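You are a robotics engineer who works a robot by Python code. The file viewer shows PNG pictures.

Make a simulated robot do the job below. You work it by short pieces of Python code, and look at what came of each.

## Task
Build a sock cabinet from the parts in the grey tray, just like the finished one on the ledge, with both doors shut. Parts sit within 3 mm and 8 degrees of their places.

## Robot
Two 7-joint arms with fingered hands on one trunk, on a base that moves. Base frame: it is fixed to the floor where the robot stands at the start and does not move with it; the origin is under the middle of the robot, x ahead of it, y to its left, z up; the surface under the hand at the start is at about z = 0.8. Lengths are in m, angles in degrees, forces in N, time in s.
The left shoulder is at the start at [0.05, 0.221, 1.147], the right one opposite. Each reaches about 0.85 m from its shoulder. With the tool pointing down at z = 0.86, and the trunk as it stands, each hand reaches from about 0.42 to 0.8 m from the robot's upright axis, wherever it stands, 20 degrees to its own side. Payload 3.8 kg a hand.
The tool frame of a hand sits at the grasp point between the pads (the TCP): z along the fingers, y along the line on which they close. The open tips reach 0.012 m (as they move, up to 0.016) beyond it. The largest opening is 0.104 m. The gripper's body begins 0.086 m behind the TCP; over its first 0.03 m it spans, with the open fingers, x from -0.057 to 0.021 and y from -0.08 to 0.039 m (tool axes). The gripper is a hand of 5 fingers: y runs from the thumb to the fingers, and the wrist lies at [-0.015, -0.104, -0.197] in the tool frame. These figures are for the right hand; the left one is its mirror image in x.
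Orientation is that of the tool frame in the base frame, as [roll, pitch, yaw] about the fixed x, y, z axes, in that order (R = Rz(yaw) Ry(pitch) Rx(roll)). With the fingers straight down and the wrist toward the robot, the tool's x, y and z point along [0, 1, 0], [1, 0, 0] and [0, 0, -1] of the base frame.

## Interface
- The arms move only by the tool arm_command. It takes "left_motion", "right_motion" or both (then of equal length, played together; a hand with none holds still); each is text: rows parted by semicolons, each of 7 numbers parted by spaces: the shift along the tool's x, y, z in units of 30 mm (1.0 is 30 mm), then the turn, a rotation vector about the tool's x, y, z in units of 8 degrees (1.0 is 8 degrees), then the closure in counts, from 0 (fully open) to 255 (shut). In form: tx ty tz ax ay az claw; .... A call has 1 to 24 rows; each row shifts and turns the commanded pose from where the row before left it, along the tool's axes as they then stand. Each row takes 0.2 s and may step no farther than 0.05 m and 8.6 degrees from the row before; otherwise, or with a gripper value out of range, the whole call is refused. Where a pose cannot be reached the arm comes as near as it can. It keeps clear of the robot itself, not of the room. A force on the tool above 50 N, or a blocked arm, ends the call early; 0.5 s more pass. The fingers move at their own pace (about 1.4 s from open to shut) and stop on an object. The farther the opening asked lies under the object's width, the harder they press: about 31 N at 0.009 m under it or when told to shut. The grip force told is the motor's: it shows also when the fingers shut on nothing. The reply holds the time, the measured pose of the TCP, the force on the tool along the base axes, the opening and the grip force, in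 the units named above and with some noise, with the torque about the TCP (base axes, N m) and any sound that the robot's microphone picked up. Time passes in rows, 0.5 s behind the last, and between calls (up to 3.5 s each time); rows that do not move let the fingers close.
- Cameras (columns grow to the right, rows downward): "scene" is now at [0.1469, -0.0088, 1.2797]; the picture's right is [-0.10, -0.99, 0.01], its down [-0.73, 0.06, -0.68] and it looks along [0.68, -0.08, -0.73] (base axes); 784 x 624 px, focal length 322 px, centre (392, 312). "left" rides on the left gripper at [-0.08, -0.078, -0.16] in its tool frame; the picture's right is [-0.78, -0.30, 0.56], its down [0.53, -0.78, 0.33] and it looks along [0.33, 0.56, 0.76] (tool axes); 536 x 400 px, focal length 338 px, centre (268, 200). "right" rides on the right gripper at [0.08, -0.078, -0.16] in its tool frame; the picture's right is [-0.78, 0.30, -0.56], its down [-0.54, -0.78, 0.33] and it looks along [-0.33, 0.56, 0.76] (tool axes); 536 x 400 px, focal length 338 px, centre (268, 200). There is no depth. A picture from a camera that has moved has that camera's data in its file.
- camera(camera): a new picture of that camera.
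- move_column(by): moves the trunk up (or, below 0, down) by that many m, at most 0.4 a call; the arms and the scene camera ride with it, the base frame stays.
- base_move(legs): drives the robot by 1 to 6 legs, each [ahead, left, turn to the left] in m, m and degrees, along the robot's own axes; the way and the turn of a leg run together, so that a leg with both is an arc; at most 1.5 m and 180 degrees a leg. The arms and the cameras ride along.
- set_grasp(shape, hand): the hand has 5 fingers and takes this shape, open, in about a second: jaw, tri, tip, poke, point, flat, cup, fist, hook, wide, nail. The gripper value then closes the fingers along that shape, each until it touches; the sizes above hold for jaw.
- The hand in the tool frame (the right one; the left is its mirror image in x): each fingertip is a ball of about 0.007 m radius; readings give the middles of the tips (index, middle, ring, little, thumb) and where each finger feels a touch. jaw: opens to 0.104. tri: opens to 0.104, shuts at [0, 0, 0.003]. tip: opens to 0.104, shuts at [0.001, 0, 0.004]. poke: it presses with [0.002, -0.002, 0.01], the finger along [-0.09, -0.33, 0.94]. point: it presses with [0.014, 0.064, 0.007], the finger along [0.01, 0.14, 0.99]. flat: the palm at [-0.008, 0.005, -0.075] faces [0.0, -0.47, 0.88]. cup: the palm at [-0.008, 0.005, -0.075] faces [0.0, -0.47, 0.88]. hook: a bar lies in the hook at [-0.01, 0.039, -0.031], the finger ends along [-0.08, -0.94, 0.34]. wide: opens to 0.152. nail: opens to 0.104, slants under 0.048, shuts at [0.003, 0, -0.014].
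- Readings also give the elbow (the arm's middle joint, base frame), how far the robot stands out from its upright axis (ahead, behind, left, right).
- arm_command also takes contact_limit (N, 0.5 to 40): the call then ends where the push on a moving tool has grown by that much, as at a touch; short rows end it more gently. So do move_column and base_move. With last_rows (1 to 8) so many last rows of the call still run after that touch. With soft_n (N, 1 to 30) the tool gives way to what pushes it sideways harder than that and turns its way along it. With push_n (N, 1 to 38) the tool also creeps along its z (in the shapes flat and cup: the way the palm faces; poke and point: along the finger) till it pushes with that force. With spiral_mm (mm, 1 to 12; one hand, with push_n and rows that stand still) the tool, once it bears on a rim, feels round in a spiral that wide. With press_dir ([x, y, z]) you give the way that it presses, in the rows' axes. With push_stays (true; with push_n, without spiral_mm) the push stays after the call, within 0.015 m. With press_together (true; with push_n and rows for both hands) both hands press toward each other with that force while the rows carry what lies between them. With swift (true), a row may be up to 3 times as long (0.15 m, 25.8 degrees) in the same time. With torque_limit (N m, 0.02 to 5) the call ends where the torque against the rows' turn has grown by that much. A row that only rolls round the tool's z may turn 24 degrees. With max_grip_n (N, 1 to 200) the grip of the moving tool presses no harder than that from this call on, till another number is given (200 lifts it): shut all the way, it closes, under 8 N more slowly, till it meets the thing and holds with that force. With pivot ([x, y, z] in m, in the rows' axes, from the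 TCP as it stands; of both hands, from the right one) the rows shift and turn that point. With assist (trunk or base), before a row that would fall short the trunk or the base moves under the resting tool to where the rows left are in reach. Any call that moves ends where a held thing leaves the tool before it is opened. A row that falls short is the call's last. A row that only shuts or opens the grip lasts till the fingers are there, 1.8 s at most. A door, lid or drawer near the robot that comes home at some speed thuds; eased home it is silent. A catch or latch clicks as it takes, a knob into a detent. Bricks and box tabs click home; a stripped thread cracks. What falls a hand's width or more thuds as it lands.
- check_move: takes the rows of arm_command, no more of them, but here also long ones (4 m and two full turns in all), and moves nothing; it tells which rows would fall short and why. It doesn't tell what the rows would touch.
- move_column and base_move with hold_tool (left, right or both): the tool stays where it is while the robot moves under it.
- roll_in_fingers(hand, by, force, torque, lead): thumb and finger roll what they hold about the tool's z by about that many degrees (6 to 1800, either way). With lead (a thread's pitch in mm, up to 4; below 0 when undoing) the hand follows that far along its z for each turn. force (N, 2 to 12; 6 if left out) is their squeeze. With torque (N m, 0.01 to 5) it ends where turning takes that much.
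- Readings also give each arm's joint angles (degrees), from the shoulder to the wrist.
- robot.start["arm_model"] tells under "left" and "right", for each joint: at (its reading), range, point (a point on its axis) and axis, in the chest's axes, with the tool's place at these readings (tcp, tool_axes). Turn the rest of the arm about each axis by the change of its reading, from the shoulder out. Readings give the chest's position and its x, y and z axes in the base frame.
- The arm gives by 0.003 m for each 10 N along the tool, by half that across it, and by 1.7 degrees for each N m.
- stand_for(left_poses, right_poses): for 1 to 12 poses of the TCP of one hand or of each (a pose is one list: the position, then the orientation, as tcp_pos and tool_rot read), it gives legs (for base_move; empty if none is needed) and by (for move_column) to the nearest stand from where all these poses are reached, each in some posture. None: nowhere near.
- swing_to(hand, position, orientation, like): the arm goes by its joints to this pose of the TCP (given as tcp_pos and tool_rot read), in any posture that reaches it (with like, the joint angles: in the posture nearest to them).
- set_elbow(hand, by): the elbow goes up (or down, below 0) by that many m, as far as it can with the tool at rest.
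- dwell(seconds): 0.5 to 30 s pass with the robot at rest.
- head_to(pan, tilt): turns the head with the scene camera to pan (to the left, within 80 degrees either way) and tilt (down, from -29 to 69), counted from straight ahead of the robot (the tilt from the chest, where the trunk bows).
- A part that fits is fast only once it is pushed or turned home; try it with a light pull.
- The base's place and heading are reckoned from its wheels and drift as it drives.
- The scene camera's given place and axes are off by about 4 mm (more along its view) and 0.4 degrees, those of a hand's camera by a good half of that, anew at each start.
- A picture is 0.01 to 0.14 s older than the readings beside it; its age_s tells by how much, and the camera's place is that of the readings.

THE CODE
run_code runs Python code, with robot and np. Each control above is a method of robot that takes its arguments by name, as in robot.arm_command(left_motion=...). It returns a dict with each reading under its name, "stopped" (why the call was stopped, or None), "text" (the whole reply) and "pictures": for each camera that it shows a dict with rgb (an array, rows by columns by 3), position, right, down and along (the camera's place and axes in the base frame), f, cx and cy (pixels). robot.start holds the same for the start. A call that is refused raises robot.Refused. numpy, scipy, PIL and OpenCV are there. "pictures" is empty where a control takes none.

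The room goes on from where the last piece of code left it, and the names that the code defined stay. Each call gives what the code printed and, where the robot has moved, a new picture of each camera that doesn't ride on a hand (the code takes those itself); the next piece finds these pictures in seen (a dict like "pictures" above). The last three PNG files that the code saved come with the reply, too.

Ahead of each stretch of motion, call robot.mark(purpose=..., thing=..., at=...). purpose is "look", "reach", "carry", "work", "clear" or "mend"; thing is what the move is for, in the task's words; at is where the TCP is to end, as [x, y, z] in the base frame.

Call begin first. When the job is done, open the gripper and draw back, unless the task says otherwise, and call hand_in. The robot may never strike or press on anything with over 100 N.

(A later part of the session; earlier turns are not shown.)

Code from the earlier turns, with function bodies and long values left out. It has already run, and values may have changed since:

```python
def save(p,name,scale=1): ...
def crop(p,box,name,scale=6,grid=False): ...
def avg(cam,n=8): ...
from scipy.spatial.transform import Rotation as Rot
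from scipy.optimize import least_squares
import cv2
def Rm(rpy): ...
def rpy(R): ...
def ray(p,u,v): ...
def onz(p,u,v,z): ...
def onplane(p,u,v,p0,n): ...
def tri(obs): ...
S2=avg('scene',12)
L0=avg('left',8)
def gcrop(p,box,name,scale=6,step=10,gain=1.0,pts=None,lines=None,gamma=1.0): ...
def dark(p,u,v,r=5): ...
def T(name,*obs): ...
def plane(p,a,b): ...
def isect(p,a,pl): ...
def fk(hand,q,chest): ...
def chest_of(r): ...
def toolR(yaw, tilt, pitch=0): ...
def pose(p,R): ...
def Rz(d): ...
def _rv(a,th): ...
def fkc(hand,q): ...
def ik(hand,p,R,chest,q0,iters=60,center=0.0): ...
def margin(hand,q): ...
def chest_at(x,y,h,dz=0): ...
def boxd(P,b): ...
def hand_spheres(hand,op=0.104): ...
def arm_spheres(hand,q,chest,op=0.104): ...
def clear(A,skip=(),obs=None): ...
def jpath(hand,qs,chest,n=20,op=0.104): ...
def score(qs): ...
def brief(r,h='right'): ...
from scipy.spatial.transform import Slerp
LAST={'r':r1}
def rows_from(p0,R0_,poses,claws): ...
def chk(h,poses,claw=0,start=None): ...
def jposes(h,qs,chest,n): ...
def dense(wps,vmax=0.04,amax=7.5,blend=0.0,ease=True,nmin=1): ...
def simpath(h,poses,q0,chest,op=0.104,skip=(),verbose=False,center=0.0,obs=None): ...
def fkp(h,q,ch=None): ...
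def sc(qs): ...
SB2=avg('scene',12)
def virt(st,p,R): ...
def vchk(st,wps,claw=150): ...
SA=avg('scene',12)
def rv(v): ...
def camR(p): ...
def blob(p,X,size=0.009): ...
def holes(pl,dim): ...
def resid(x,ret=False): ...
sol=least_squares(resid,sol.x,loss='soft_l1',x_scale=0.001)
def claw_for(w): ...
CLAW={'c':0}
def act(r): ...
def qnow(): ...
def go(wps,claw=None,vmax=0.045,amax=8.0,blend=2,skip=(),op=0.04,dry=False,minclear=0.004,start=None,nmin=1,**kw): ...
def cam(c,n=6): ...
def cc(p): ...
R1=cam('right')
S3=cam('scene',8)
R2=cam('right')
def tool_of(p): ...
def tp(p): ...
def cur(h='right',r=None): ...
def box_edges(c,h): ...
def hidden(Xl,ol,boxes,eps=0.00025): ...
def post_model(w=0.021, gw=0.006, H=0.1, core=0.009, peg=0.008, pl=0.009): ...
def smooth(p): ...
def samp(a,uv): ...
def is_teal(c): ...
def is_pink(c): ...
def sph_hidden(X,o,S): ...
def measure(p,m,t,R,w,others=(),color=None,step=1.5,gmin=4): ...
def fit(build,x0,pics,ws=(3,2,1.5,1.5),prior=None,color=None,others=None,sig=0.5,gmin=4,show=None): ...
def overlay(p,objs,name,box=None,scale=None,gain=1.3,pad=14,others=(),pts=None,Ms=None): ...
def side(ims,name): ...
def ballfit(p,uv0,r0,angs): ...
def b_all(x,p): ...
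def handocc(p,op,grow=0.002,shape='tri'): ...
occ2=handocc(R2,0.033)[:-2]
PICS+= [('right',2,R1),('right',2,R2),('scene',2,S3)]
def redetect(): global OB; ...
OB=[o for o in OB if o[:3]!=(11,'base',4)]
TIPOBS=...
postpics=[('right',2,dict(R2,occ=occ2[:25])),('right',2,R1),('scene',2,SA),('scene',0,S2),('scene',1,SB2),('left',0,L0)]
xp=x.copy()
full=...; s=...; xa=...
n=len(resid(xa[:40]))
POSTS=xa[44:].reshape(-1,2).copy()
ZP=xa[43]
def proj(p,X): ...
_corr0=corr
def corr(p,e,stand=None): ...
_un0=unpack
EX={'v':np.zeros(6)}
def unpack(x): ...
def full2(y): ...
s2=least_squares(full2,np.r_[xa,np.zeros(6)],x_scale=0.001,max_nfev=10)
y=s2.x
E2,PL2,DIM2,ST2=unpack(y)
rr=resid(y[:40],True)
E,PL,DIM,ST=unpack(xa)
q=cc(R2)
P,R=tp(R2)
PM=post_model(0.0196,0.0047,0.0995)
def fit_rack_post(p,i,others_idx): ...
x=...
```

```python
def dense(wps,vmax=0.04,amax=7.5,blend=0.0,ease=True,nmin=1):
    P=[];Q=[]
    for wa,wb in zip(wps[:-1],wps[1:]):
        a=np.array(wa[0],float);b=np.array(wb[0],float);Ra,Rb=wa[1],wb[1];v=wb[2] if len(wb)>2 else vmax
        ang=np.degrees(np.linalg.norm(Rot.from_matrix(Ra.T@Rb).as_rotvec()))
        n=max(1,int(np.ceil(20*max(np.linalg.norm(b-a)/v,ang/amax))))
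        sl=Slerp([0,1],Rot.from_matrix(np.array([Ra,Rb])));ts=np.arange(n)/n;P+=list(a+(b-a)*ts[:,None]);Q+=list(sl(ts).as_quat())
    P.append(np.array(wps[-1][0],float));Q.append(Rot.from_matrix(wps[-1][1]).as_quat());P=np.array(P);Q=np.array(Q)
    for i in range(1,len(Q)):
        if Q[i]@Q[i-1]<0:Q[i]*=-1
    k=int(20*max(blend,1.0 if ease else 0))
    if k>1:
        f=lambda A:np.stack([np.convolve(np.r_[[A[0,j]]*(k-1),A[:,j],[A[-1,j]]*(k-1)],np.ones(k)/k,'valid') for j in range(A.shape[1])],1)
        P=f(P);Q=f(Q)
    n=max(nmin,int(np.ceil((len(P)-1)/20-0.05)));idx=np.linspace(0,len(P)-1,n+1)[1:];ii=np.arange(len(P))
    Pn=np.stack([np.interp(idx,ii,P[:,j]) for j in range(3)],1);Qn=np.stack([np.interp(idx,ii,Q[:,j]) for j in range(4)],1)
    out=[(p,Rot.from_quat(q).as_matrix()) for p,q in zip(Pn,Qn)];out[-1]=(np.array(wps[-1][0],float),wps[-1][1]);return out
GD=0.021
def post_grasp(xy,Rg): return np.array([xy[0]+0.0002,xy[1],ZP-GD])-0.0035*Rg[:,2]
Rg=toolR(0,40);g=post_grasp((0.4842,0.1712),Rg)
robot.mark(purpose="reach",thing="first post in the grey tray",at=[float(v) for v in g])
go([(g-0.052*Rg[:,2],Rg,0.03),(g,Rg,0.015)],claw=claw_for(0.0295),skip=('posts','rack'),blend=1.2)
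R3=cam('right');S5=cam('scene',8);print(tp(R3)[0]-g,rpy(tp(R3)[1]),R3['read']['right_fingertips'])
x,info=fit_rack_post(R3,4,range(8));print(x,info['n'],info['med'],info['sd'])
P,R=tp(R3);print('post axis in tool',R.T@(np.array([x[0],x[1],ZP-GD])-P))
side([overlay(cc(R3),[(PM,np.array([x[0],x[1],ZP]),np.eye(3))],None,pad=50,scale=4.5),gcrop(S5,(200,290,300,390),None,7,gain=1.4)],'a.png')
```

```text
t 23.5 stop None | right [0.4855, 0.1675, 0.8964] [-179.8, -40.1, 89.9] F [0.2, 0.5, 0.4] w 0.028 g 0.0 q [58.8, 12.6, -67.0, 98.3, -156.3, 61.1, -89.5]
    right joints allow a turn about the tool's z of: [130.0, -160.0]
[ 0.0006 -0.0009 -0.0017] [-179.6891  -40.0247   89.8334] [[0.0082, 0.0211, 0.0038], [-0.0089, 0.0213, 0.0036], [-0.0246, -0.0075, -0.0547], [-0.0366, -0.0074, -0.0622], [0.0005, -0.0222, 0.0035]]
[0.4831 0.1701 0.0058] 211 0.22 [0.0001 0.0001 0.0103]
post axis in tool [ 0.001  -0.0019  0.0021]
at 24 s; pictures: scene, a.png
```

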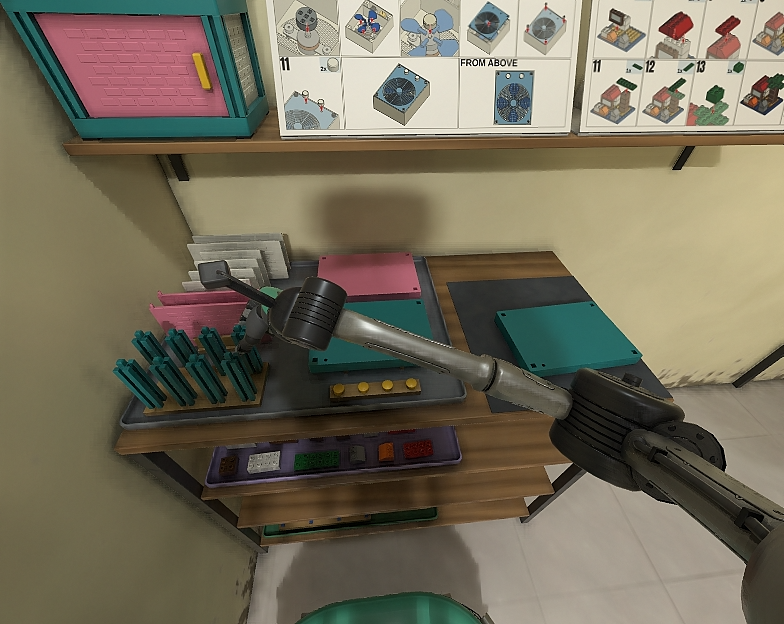

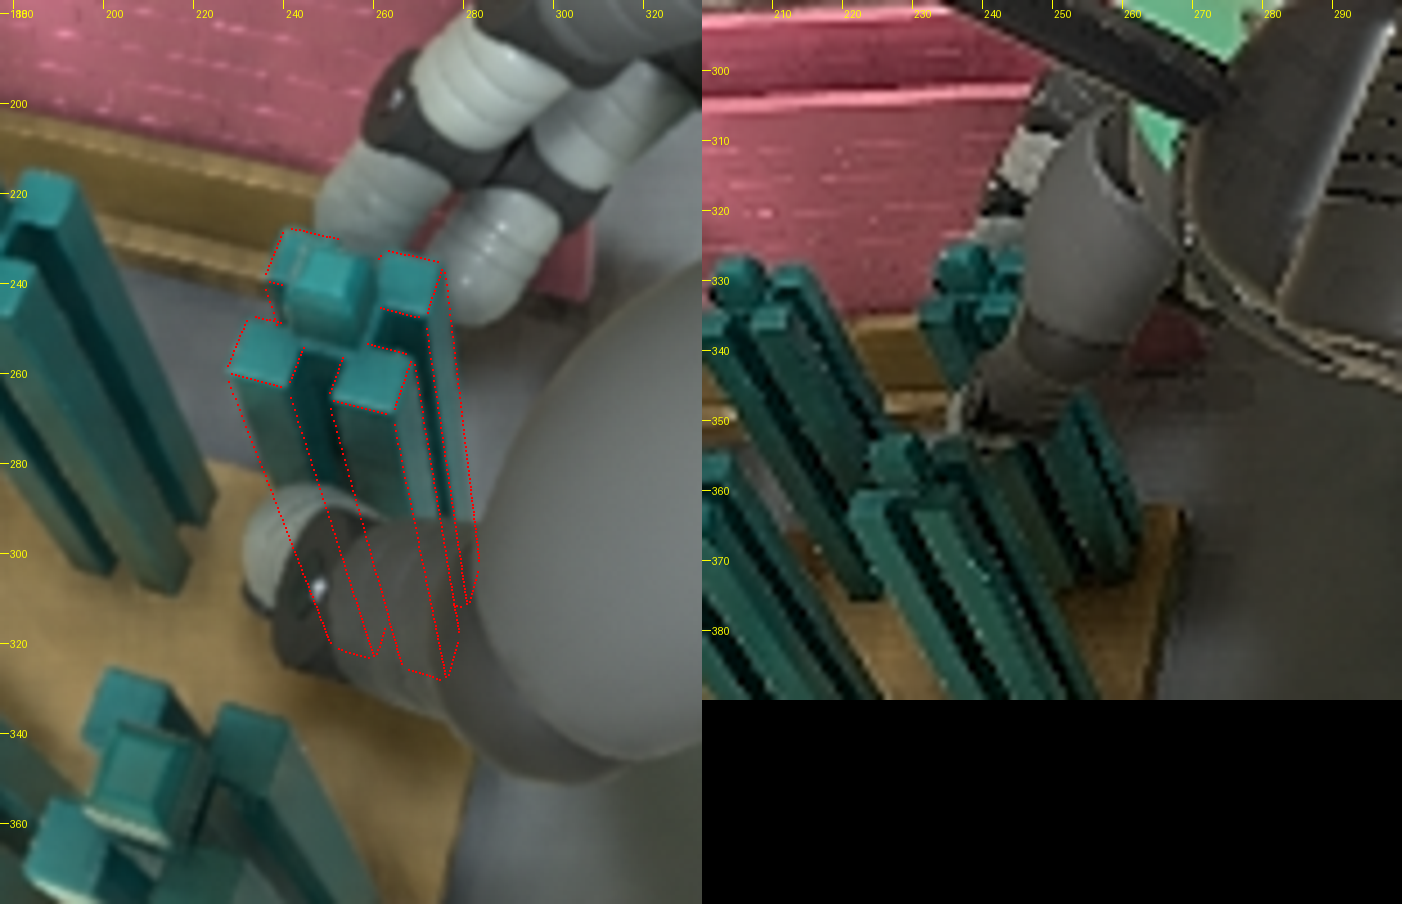

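```python
def rack_objs(idx): return [(PM,np.r_[POSTS[j],ZP],np.eye(3)) for j in idx]
def localize(p,objs,color=None,prior=(0.002,)*3+(0.002,)*3,op=None,ws=(3,2,1.5)):
    """true camera pose from static objects: returns corrected picture and tool pose"""
    q=cc(p);q['_sm']=smooth(p)
    if p['cam']=='right': q['occ']=handocc(p,op or p['read']['right_grip_width'])[:25]
    c0=tp(p)[0] if p['cam']=='right' else np.array(q['position'])
    def b(x,_):
        Rr=rv(x[3:]);return [(m,c0+Rr@(t-c0)+x[:3],Rr@R) for m,t,R in objs]
    x,info=fit(b,np.zeros(6),[q],ws=ws,prior=prior,color=color)
    Rr=rv(x[3:]).T;f=lambda X:c0+Rr@(np.array(X)-x[:3]-c0)
    q2=dict(q,position=f(q['position']),right=Rr@q['right'],down=Rr@q['down'],along=Rr@q['along'])
    if p['cam']=='right': P,R=tp(p);q2['tool']=(f(P),Rr@R)
    q2['dx']=-x;q2['info']=info
    return q2
for p in (R2,R3):
    q=localize(p,rack_objs(range(8)),is_teal);print(q['dx'],q['info']['n'],q['info']['med'],q['info']['sd'],q['tool'][0],p['read']['right_tcp_pos'],tp(p)[0])
P,R=q['tool'];print('post axis in tool',R.T@(np.r_[POSTS[4],ZP-GD]-P),'g',g)
```

```text
[-0.0002 -0.0001  0.0001 -0.001   0.0003 -0.0004] 2558 0.23 [0.0001 0.0001 0.0002 0.0012 0.001  0.0006] [0.4301 0.1318 0.9401] [0.4305, 0.1318, 0.9386] [0.4303 0.132  0.94  ]
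[ 0.0002  0.0004  0.0018 -0.0027  0.0017 -0.0002] 2712 0.33 [0.     0.0001 0.0001 0.0011 0.0008 0.0004] [0.4852 0.1684 0.8972] [0.4855, 0.1675, 0.8964] [0.485  0.168  0.8954]
post axis in tool [ 0.0002 -0.001   0.0038] g [0.4844 0.169  0.897 ]
at 24 s; pictures: none, as the robot has not moved
```

```python
CMD={'p':q['tool'][0].copy(),'R':q['tool'][1].copy()}
_cur0=cur
def cur(h='right',r=None):
    if h=='right' and r is None: return CMD['p'].copy(),CMD['R'].copy()
    return _cur0(h,r)
def rebase():
    P1,R1_=_cur0();P2,R2_=_cur0('right',LAST['r'])
    CMD['p']=(P1+P2)/2;CMD['R']=R1_@rv(Rot.from_matrix(R1_.T@R2_).as_rotvec()/2)
def run(ps,claws,**kw):
    r=robot.arm_command(right_motion=rows_from(*cur(),ps,claws),**kw);CLAW['c']=claws if np.isscalar(claws) else claws[-1];act(r)
    CMD['p'],CMD['R']=np.array(ps[-1][0],float),ps[-1][1]
    if r['stopped'] or 'push_n' in kw or 'soft_n' in kw: rebase()
    return r
def go(wps,claw=None,vmax=0.045,amax=8.0,blend=2,skip=(),op=0.04,dry=False,minclear=0.004,nmin=1,**kw):
    s=cur();ps=dense([s]+list(wps),vmax,amax,blend,nmin=nmin);c1=CLAW['c'] if claw is None else claw
    sim=simpath('right',ps,qnow(),chest_of(LAST['r']),op=op,skip=skip)
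    k=max(1,int(np.ceil(len(ps)/23)));ck=chk('right',ps[k-1::k]+([ps[-1]] if len(ps)%k else []),c1,start=s)
    if dry or not ck.startswith('every row') or min(list(sim[0].values())+[1])<minclear:
        print('rows',len(ps),sim,ck)
        if not dry: raise RuntimeError('path not run')
        return ps
    n=int(np.ceil(len(ps)/24));m=int(np.ceil(len(ps)/n))
    for i in range(0,len(ps),m):
        r=run(ps[i:i+m],c1,**kw)
        if r['stopped']: break
    return r
P,R=cur();P1=P+R@[0,-0.0006,0]
r=run([(P1,R),(P1,R),(P1,R)],[CLAW['c'],255,255]);print(r['right_fingertips'],r['right_ft_torque'])
R4=cam('right');S6=cam('scene',8)
side([gcrop(R4,(180,180,330,380),None,4.5),gcrop(S6,(200,290,300,390),None,7,gain=1.4)],'a.png')
```

```text
t 25.0 stop None | right [0.4856, 0.1674, 0.8964] [-179.8, -40.1, 89.9] F [-0.2, 0.4, -0.1] w 0.0131 g 30.4 q [58.7, 12.6, -67.0, 98.3, -156.3, 61.0, -89.5]
    right_mean force: [0.39, 0.24, -0.17] | right_touch: [[0.0059, 0.0111, 0.004], [-0.008, 0.0106, 0.0024], -, -, [-0.0003, -0.0095, 0.0026]] | right joints allow a turn about the tool's z of: [130.0, -160.0]
[[0.0063, 0.0153, 0.0042], [-0.008, 0.0149, 0.0031], [-0.0247, -0.0072, -0.0593], [-0.0354, -0.0068, -0.0652], [0.0006, -0.0135, 0.0035]] [0.03, 0.0, 0.02]
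at 25 s; pictures: scene, a.png
```

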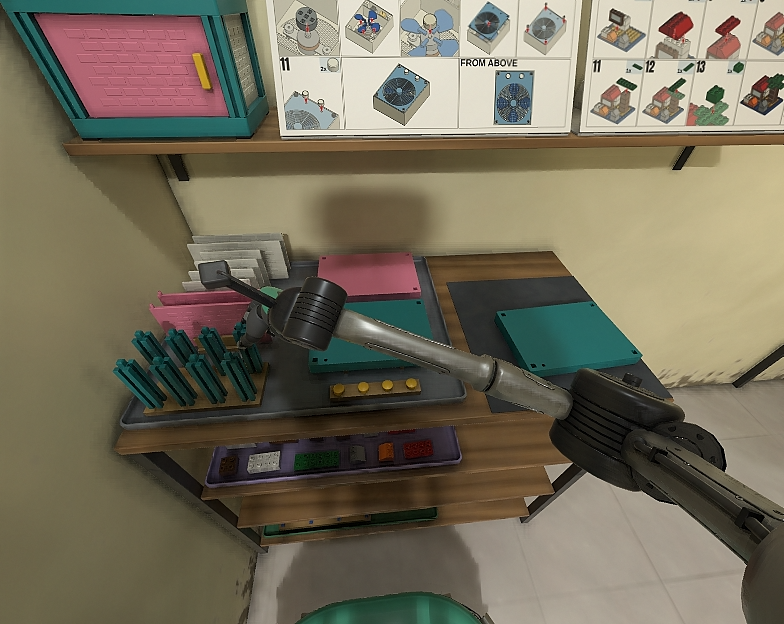

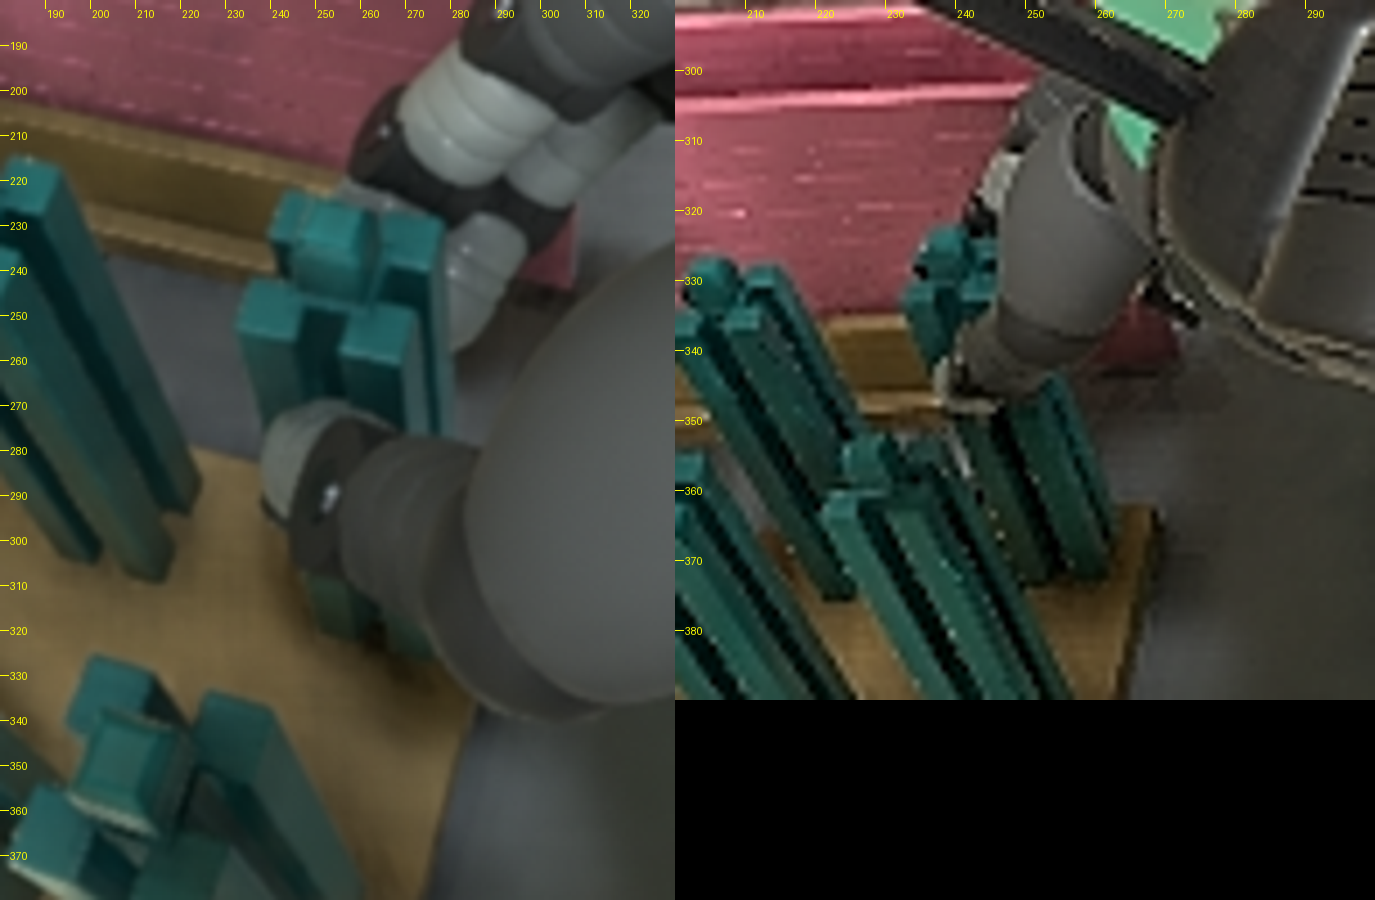

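```python
PL_=PL
def base_holes(): return holes(PL['base'],DIM)
print(base_holes())
robot.mark(purpose="carry",thing="first post to the base plate's rear right hole",at=[0.582,-0.498,0.908])
P,R=cur()
go([(P+[0,0,0.014],R,0.008),(P+[0,-0.003,0.045],R,0.02)],skip=('posts','rack'),blend=1)
print(LAST['r']['right_fingertips'])
R5=cam('right');S7=cam('scene',8)
def handmask(p,color=is_teal):
    a=np.asarray(p['rgb']);sat=(a.max(2)-a.min(2))/(a.max(2)+1e-3);return sat<0.16
def fit_held(p,model,t0,R0_,color,prior=(0.004,)*3+(0.06,)*3,ws=(5,3,2,1.5,1.5),extra=(),usemask=True,x0=None):
    """pose of a held part in the tool frame, from the hand camera alone (plus optional (picture,toolpose) pairs)"""
    q=cc(p);q['_sm']=smooth(p);q['tool']=tp(p)
    if usemask: q['mask']=HM
    pics=[q]+list(extra)
    def b(x,pp):
        P,R=pp['tool'];return [(model,P+R@(t0+x[:3]),R@rv(x[3:])@R0_)]
    x,info=fit(b,np.zeros(6) if x0 is None else x0,pics,ws=ws,prior=prior,color=color)
    info['objs']=lambda pp:b(x,pp);info['pic']=q
    return t0+x[:3],rv(x[3:])@R0_,info
HM=np.zeros((400,536),bool)
poly=np.array([(236,283),(239,272),(250,266),(268,271),(282,273),(292,250),(320,232),(345,222),(345,150),(375,130),(536,130),(536,400),(450,400),(388,320),(335,340),(308,344),(290,339),(276,328),(268,316),(252,310),(243,305),(241,296),(236,294)])
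m=np.zeros((400,536),np.uint8);cv2.fillPoly(m,[poly],1);HM=m>0
Rg=toolR(0,40);t_nom=Rg.T@np.array([0,0,GD])+[0,0.001,0.0035];R_nom=Rg.T
tH,RH,info=fit_held(R5,PM,t_nom,R_nom,is_teal)
print(tH,t_nom,np.degrees(Rot.from_matrix(Rg@RH).as_rotvec()),info['n'],info['med'],info['sd'])
side([overlay(info['pic'],info['objs'](info['pic']),None,pad=40,scale=5.5,Ms=info['Ms']),gcrop(S7,(200,280,300,380),None,7,gain=1.4)],'a.png')
```

```text
[[ 0.4414 -0.3097  0.8291]
 [ 0.4553 -0.5068  0.8291]
 [ 0.5688 -0.3008  0.8291]
 [ 0.5826 -0.4979  0.8291]
 [ 0.4409 -0.3279  0.8291]]
t 26.4 stop None | right [0.4846, 0.1653, 0.9402] [-179.8, -40.1, 89.9] F [0.7, -0.4, -0.6] w 0.0106 g 30.4 q [62.7, 12.5, -64.8, 101.2, -152.2, 66.2, -89.8]
    right_touch: [[0.0107, 0.0079, 0.0037], [-0.0046, 0.0114, 0.0029], -, -, [0.0001, -0.0099, 0.0022]] | right joints allow a turn about the tool's z of: [140.0, -50.0]
[[0.0124, 0.0121, 0.0037], [-0.0044, 0.0157, 0.0025], [-0.0244, -0.0047, -0.0661], [-0.0372, -0.0052, -0.0712], [0.0002, -0.0144, 0.0027]]
[ 0.015  -0.0013 -0.0136] [ 0.0135  0.001  -0.0126] [ 0.2817 -6.3661 10.0275] 176 0.24 [0.0006 0.0007 0.0013 0.0236 0.0121 0.0208]
at 26 s; pictures: scene, a.png
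```

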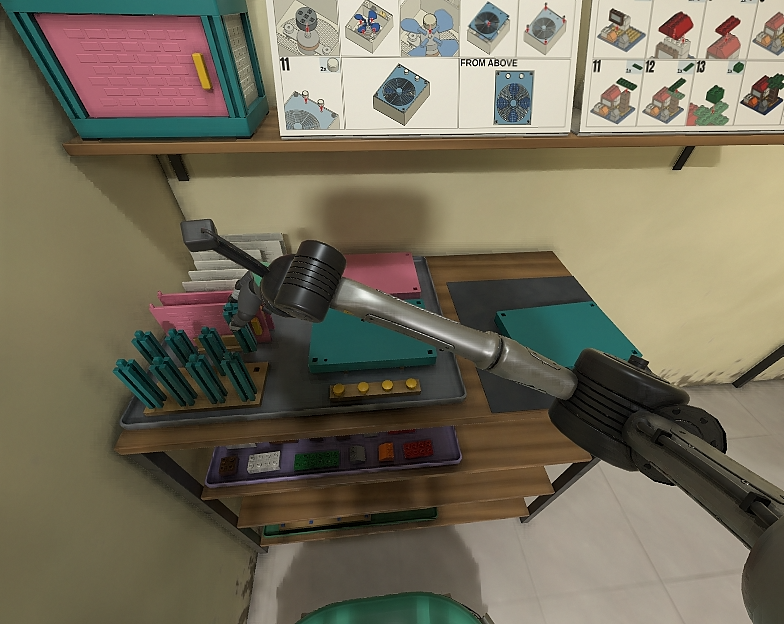

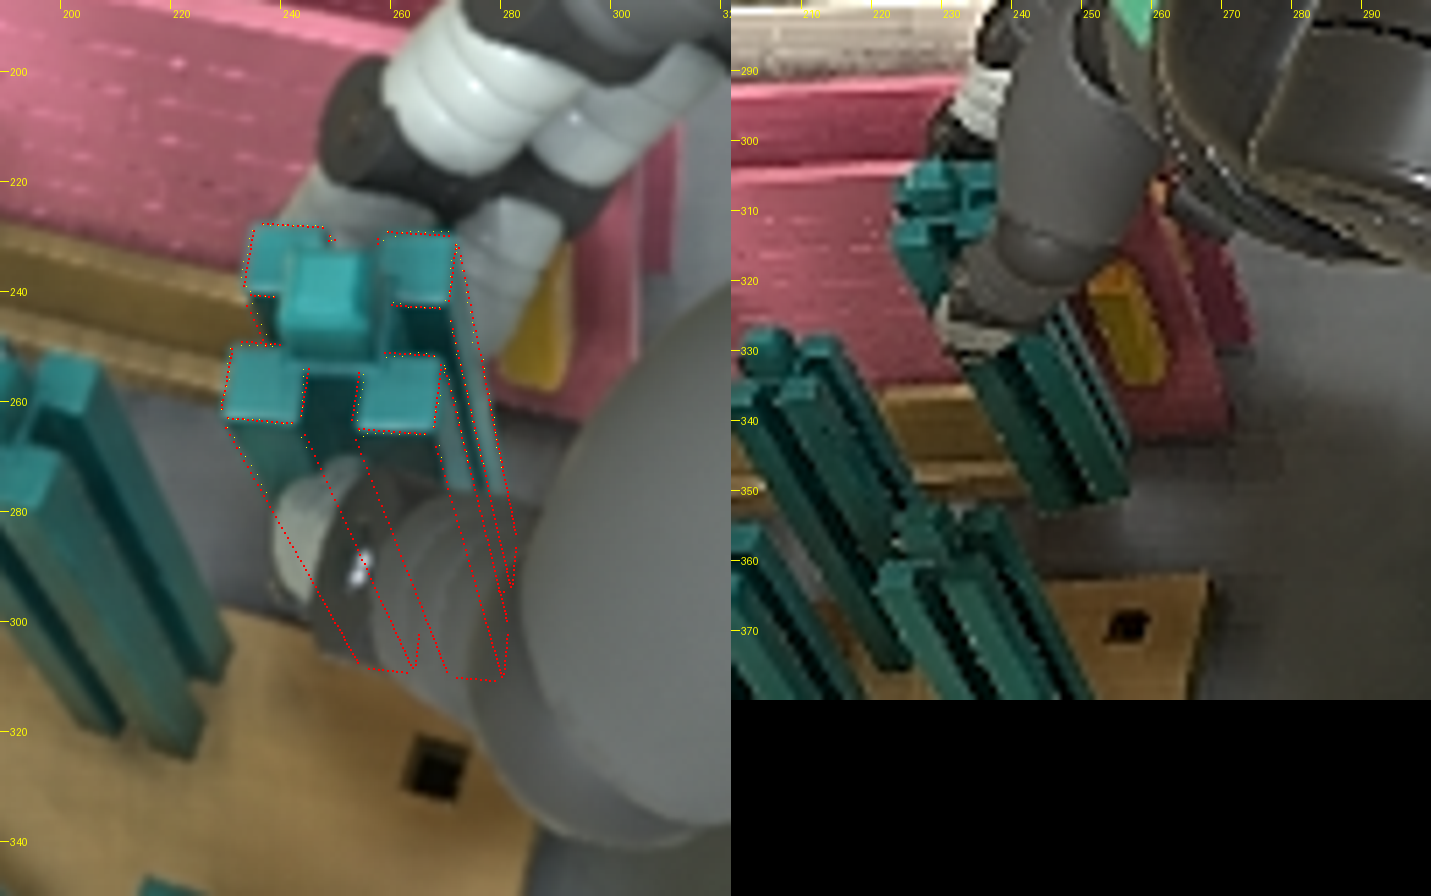

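```python
r=act(robot.dwell(seconds=0.8));print(r['right_fingertips'])
R6=cam('right');tH,RH,info=fit_held(R6,PM,tH,RH,is_teal,ws=(3,2,1.5))
print(tH,np.degrees(Rot.from_matrix(Rg@RH).as_rotvec()),info['n'],info['med'])
```

```text
t 27.2 stop None | right [0.4844, 0.1651, 0.9403] [-179.8, -40.1, 89.9] F [-0.7, -0.2, -0.5] w 0.0102 g 31.2 q [62.7, 12.6, -64.8, 101.2, -152.2, 66.2, -89.8]
    right_mean force: [0.06, -0.09, -0.26] | right_touch: [[0.012, 0.0089, 0.0038], [-0.0048, 0.0105, 0.0032], -, -, [0.0042, -0.01, 0.003]]
[[0.0119, 0.0131, 0.0034], [-0.0046, 0.014, 0.0029], [-0.0244, -0.0047, -0.0661], [-0.0372, -0.0052, -0.0712], [0.0039, -0.0139, 0.0031]]
[ 0.0155  0.0003 -0.0122] [ 0.4725 -4.9611 11.5972] 134 0.4
at 27 s; pictures: scene
```

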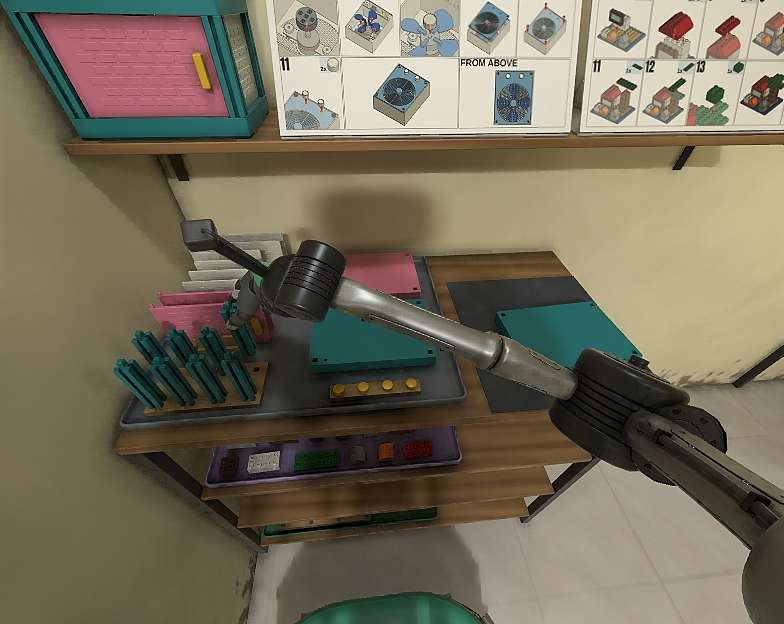

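```python
P,R=cur()
r=run([(P,R)]*3,255,max_grip_n=12);print(r['right_fingertips'])
R7=cam('right')
r=act(robot.dwell(seconds=0.6));print(r['right_fingertips'])
R8=cam('right')
side([gcrop(p,(215,195,310,330),None,4) for p in (R5,R6,R7,R8)],'a.png')
for p in (R7,R8):
    t_,R_,info=fit_held(p,PM,tH,RH,is_teal);print(t_,np.degrees(Rot.from_matrix(Rg@R_).as_rotvec()),info['n'],info['med'])
```

```text
t 28.3 stop None | right [0.4844, 0.1651, 0.9403] [-179.8, -40.1, 89.9] F [-0.1, -0.4, -0.9] w 0.0145 g 12.8 q [62.7, 12.6, -64.8, 101.2, -152.2, 66.2, -89.8]
    right_mean force: [0.01, -0.06, -0.16] | right_touch: [[0.0095, 0.0114, 0.0038], [-0.0089, 0.0092, 0.003], -, -, [0.0028, -0.0102, 0.0028]] | right joints allow a turn about the tool's z of: [140.0, -50.0]
[[0.0069, 0.0155, 0.0037], [-0.0101, 0.0135, 0.0027], [-0.0244, -0.0047, -0.0661], [-0.0372, -0.0052, -0.0712], [0.0039, -0.0139, 0.0031]]
t 28.9 stop None | right [0.4844, 0.1651, 0.9403] [-179.8, -40.1, 89.9] F [0.1, -0.2, -0.3] w 0.0138 g 11.8 q [62.7, 12.6, -64.8, 101.2, -152.2, 66.2, -89.8]
    right_mean force: [-0.08, -0.02, -0.23] | right_touch: [[0.0087, 0.0111, 0.0033], [-0.0096, 0.0095, 0.0036], -, -, [0.002, -0.0101, 0.0028]]
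[[0.0093, 0.0154, 0.0039], [-0.0091, 0.0154, 0.0033], [-0.0244, -0.0047, -0.0661], [-0.0372, -0.0052, -0.0712], [0.0024, -0.0144, 0.0036]]
[ 0.0159  0.0014 -0.0128] [ 2.1703 -4.3311 15.5355] 129 0.51
[ 0.0144  0.0025 -0.0104] [ 2.6409 -3.505  12.0996] 115 0.41
at 29 s; pictures: scene, a.png
```

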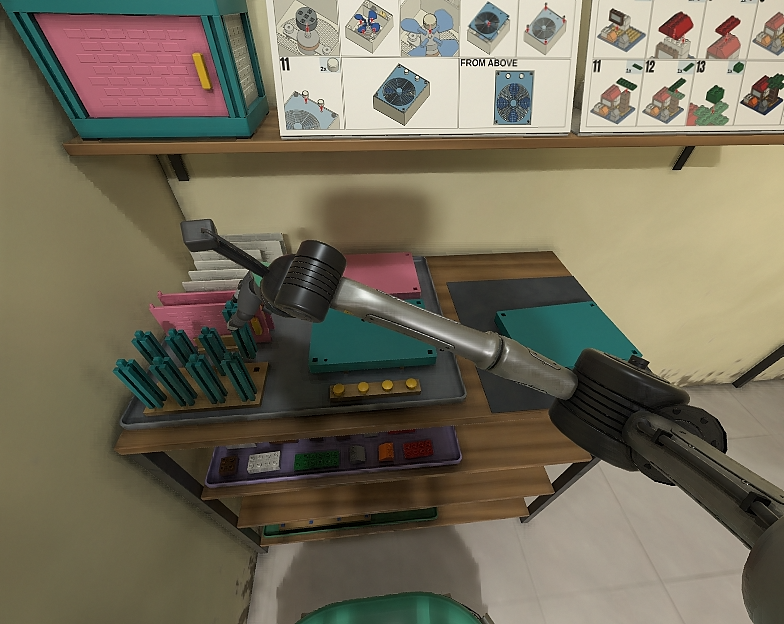

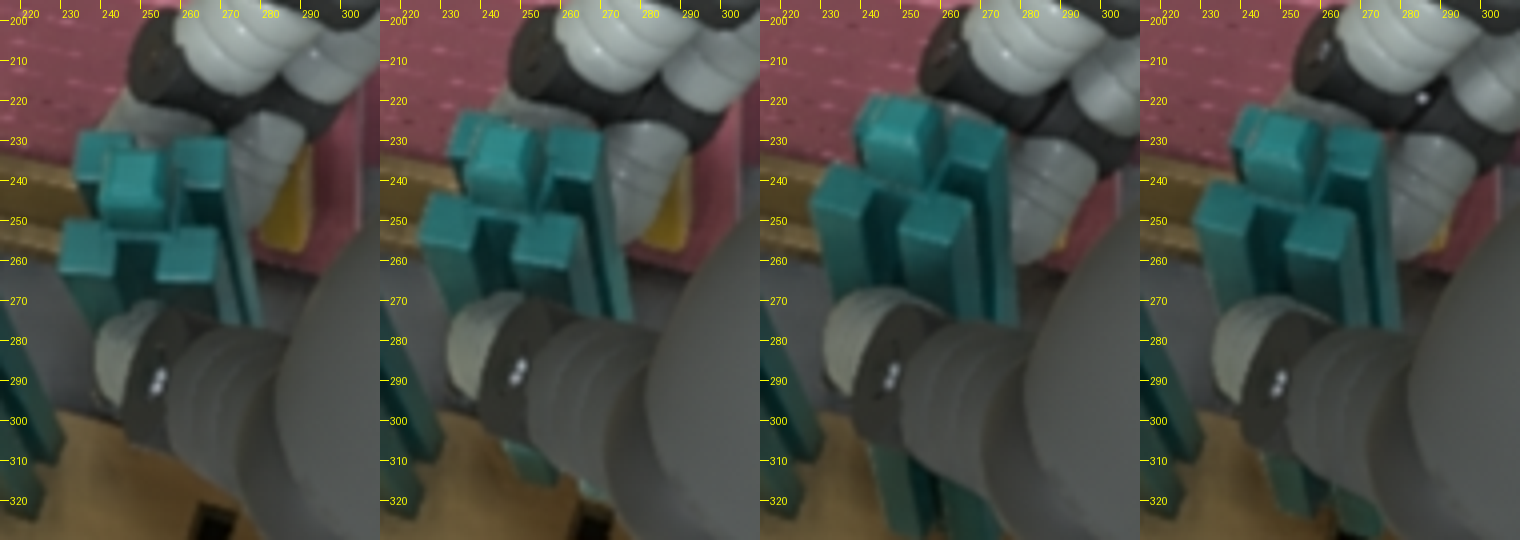

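```python
ims=[];RS=[]
for i in range(5):
    r=robot.dwell(seconds=0.5);LAST['r']=r;print(r['time_s'],r['right_grip_width'],r['right_grip_force'],[r['right_fingertips'][j] for j in(0,1,4)])
    p=cam('right',3);RS.append(p);ims.append(gcrop(p,(220,205,295,345),None,4))
side(ims,'a.png')
```

```text
29.4 0.0138 12.4 [[0.0093, 0.0154, 0.0039], [-0.0091, 0.0154, 0.0033], [0.0017, -0.0148, 0.0029]]
29.9 0.0141 12.4 [[0.0088, 0.0131, 0.0042], [-0.0088, 0.0151, 0.0039], [0.0, -0.0151, 0.0029]]
30.4 0.0141 12.3 [[0.0088, 0.0131, 0.0042], [-0.0088, 0.0151, 0.0039], [0.0, -0.0151, 0.0029]]
30.9 0.0141 11.7 [[0.0088, 0.0131, 0.0042], [-0.0088, 0.0151, 0.0039], [0.0, -0.0151, 0.0029]]
31.4 0.0141 12.0 [[0.0088, 0.0131, 0.0042], [-0.0088, 0.0151, 0.0039], [0.0, -0.0151, 0.0029]]
at 31 s; pictures: scene, a.png
```

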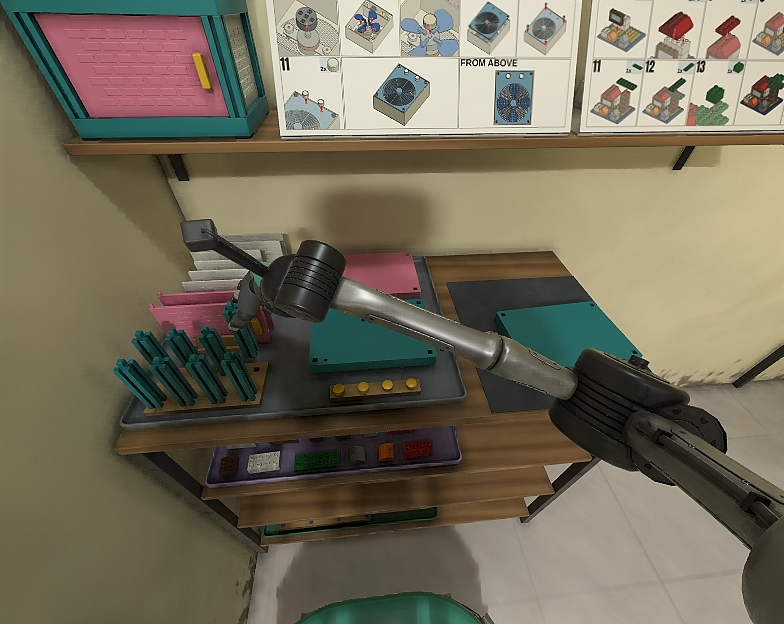

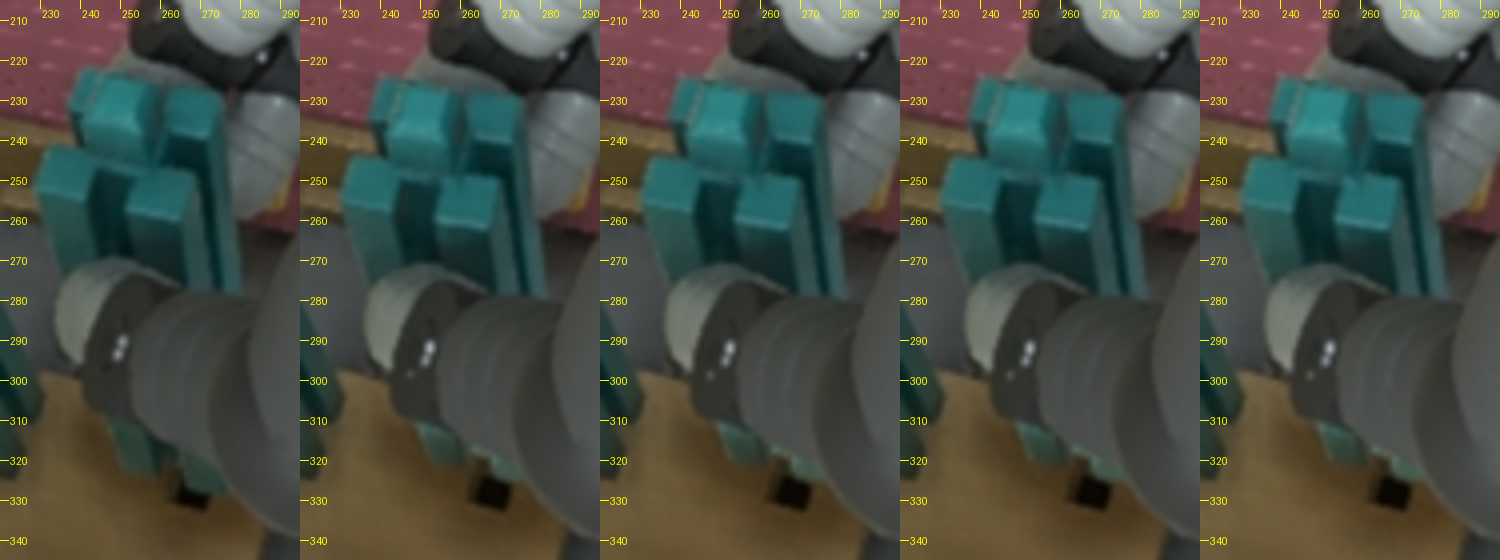

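```python
def best_held(p,model,t0,R0_,color,starts,**kw):
    out=[]
    for s in starts:
        t_,R_,info=fit_held(p,model,t0,R0_,color,x0=np.array(s,float),**kw);out.append((info['med']/np.sqrt(info['n']),t_,R_,info))
    out.sort(key=lambda o:o[0]);return out[0][1:]
starts=[np.zeros(6)]+[np.r_[0,s*0.002,0,Rg.T@[0,s*0.06,0]] for s in(-1,1)]+[np.r_[0,0,0,Rg.T@[0,0,s*0.1]] for s in(-1,1)]
R9=cam('right');tH,RH,info=best_held(R9,PM,t_nom,R_nom,is_teal,starts)
print(tH,np.degrees(Rot.from_matrix(Rg@RH).as_rotvec()),info['n'],info['med'],info['sd'])
overlay(info['pic'],info['objs'](info['pic']),'a.png',pad=30,scale=5.5)
def tool_for(t,R,tH,RH):
    Rt=R@RH.T;return np.array(t)-Rt@tH,Rt
yawB=np.degrees(PL['base'][3]);ZB=PL['base'][2]
hB=base_holes()
Pt,Rt=tool_for(hB[3]+[0,0,0.0995+0.009+0.007],Rz(yawB-90),tH,RH);print(Pt,rpy(Rt))
P,R=cur()
robot.mark(purpose="carry",thing="first post to the base plate's rear right hole",at=[float(v) for v in Pt-[0,0,0.016]])
W=[(P+[0,-0.06,0.045],R),([0.53,-0.2,1.0],toolR(-50,40)),(Pt+[-0.01,0.02,0.035],Rt),(Pt,Rt,0.02)]
ps=go(W,dry=True,skip=('posts','rack'))
```

```text
[ 0.0138  0.002  -0.0119] [ 0.0801 -1.4845  3.4007] 184 0.25 [0.0006 0.0007 0.0012 0.0098 0.0075 0.0114]
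[ 0.5796 -0.4955  0.9266] [-178.0702  -39.8598   -0.6274]
rows 19 ({}, 'err', np.float64(0.0), 'margin', 7, array([  43.,   67.,  -35.,  100., -157.,   78.,  -51.])) every row is in reach
at 31 s; pictures: scene, a.png
```

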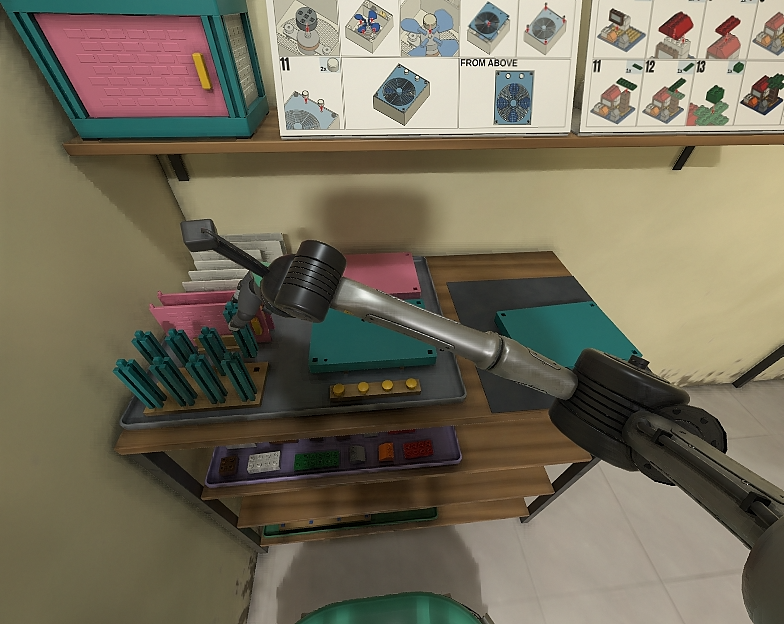

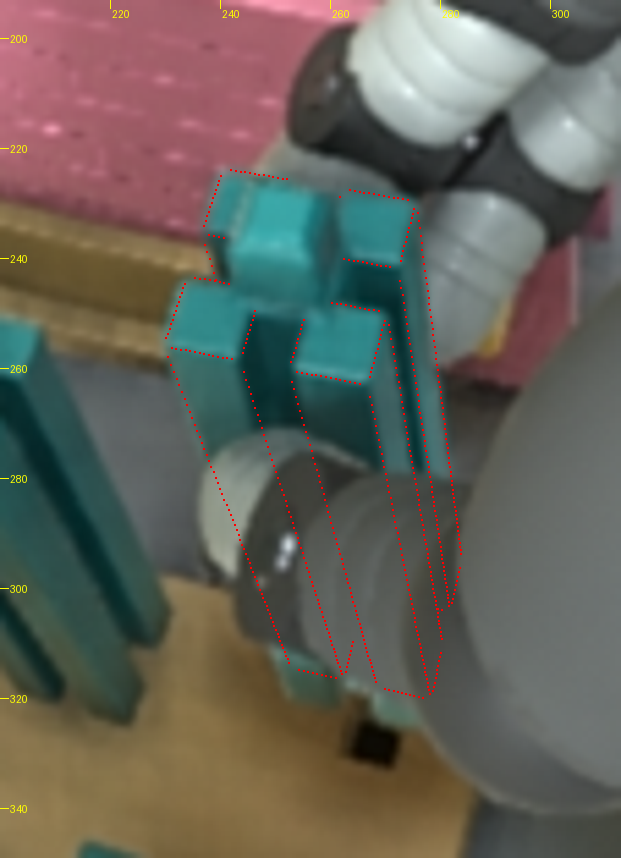

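```python
tH,RH,info=fit_held(R9,PM,tH,Rg.T@rv([0,np.radians(1.2),0])@Rg@RH,is_teal,ws=(2.5,2,1.5));print(tH,np.degrees(Rot.from_matrix(Rg@RH).as_rotvec()),info['n'],info['med'])
Pt,Rt=tool_for(hB[3]+[0,0,0.0995+0.009+0.007],Rz(yawB-90),tH,RH)
W=[(P+[0,-0.06,0.045],R),([0.53,-0.2,1.0],toolR(-50,40)),(Pt+[-0.01,0.02,0.035],Rt),(Pt,Rt,0.02)]
go(W,skip=('posts','rack'));print(LAST['r']['right_fingertips'])
R10=cam('right');S8=cam('scene',12)
save(R10,'a.png',2)
obj=[(PM,cur()[0]+cur()[1]@tH,cur()[1]@RH)]
overlay(cc(S8),obj,'b.png',pad=45,gain=1.4)
```

```text
[ 0.0138  0.002  -0.0118] [ 0.0697 -1.4651  3.6384] 183 0.25
t 35.6 stop None | right [0.5797, -0.4952, 0.9249] [-177.9, -40.1, -0.8] F [0.6, 0.2, -0.8] w 0.0142 g 12.4 q [43.4, 67.3, -36.1, 99.7, -156.7, 77.9, -49.9]
    right_touch: [[0.0093, 0.0084, 0.004], [-0.0091, 0.0108, 0.0034], -, -, [0.0003, -0.01, 0.0027]] | right joints allow a turn about the tool's z of: [300.0, -20.0]
[[0.0088, 0.0131, 0.0042], [-0.0091, 0.015, 0.0035], [-0.0244, -0.0047, -0.0661], [-0.0372, -0.0052, -0.0712], [0.0, -0.0151, 0.0029]]
at 36 s; pictures: scene, a.png, b.png
```

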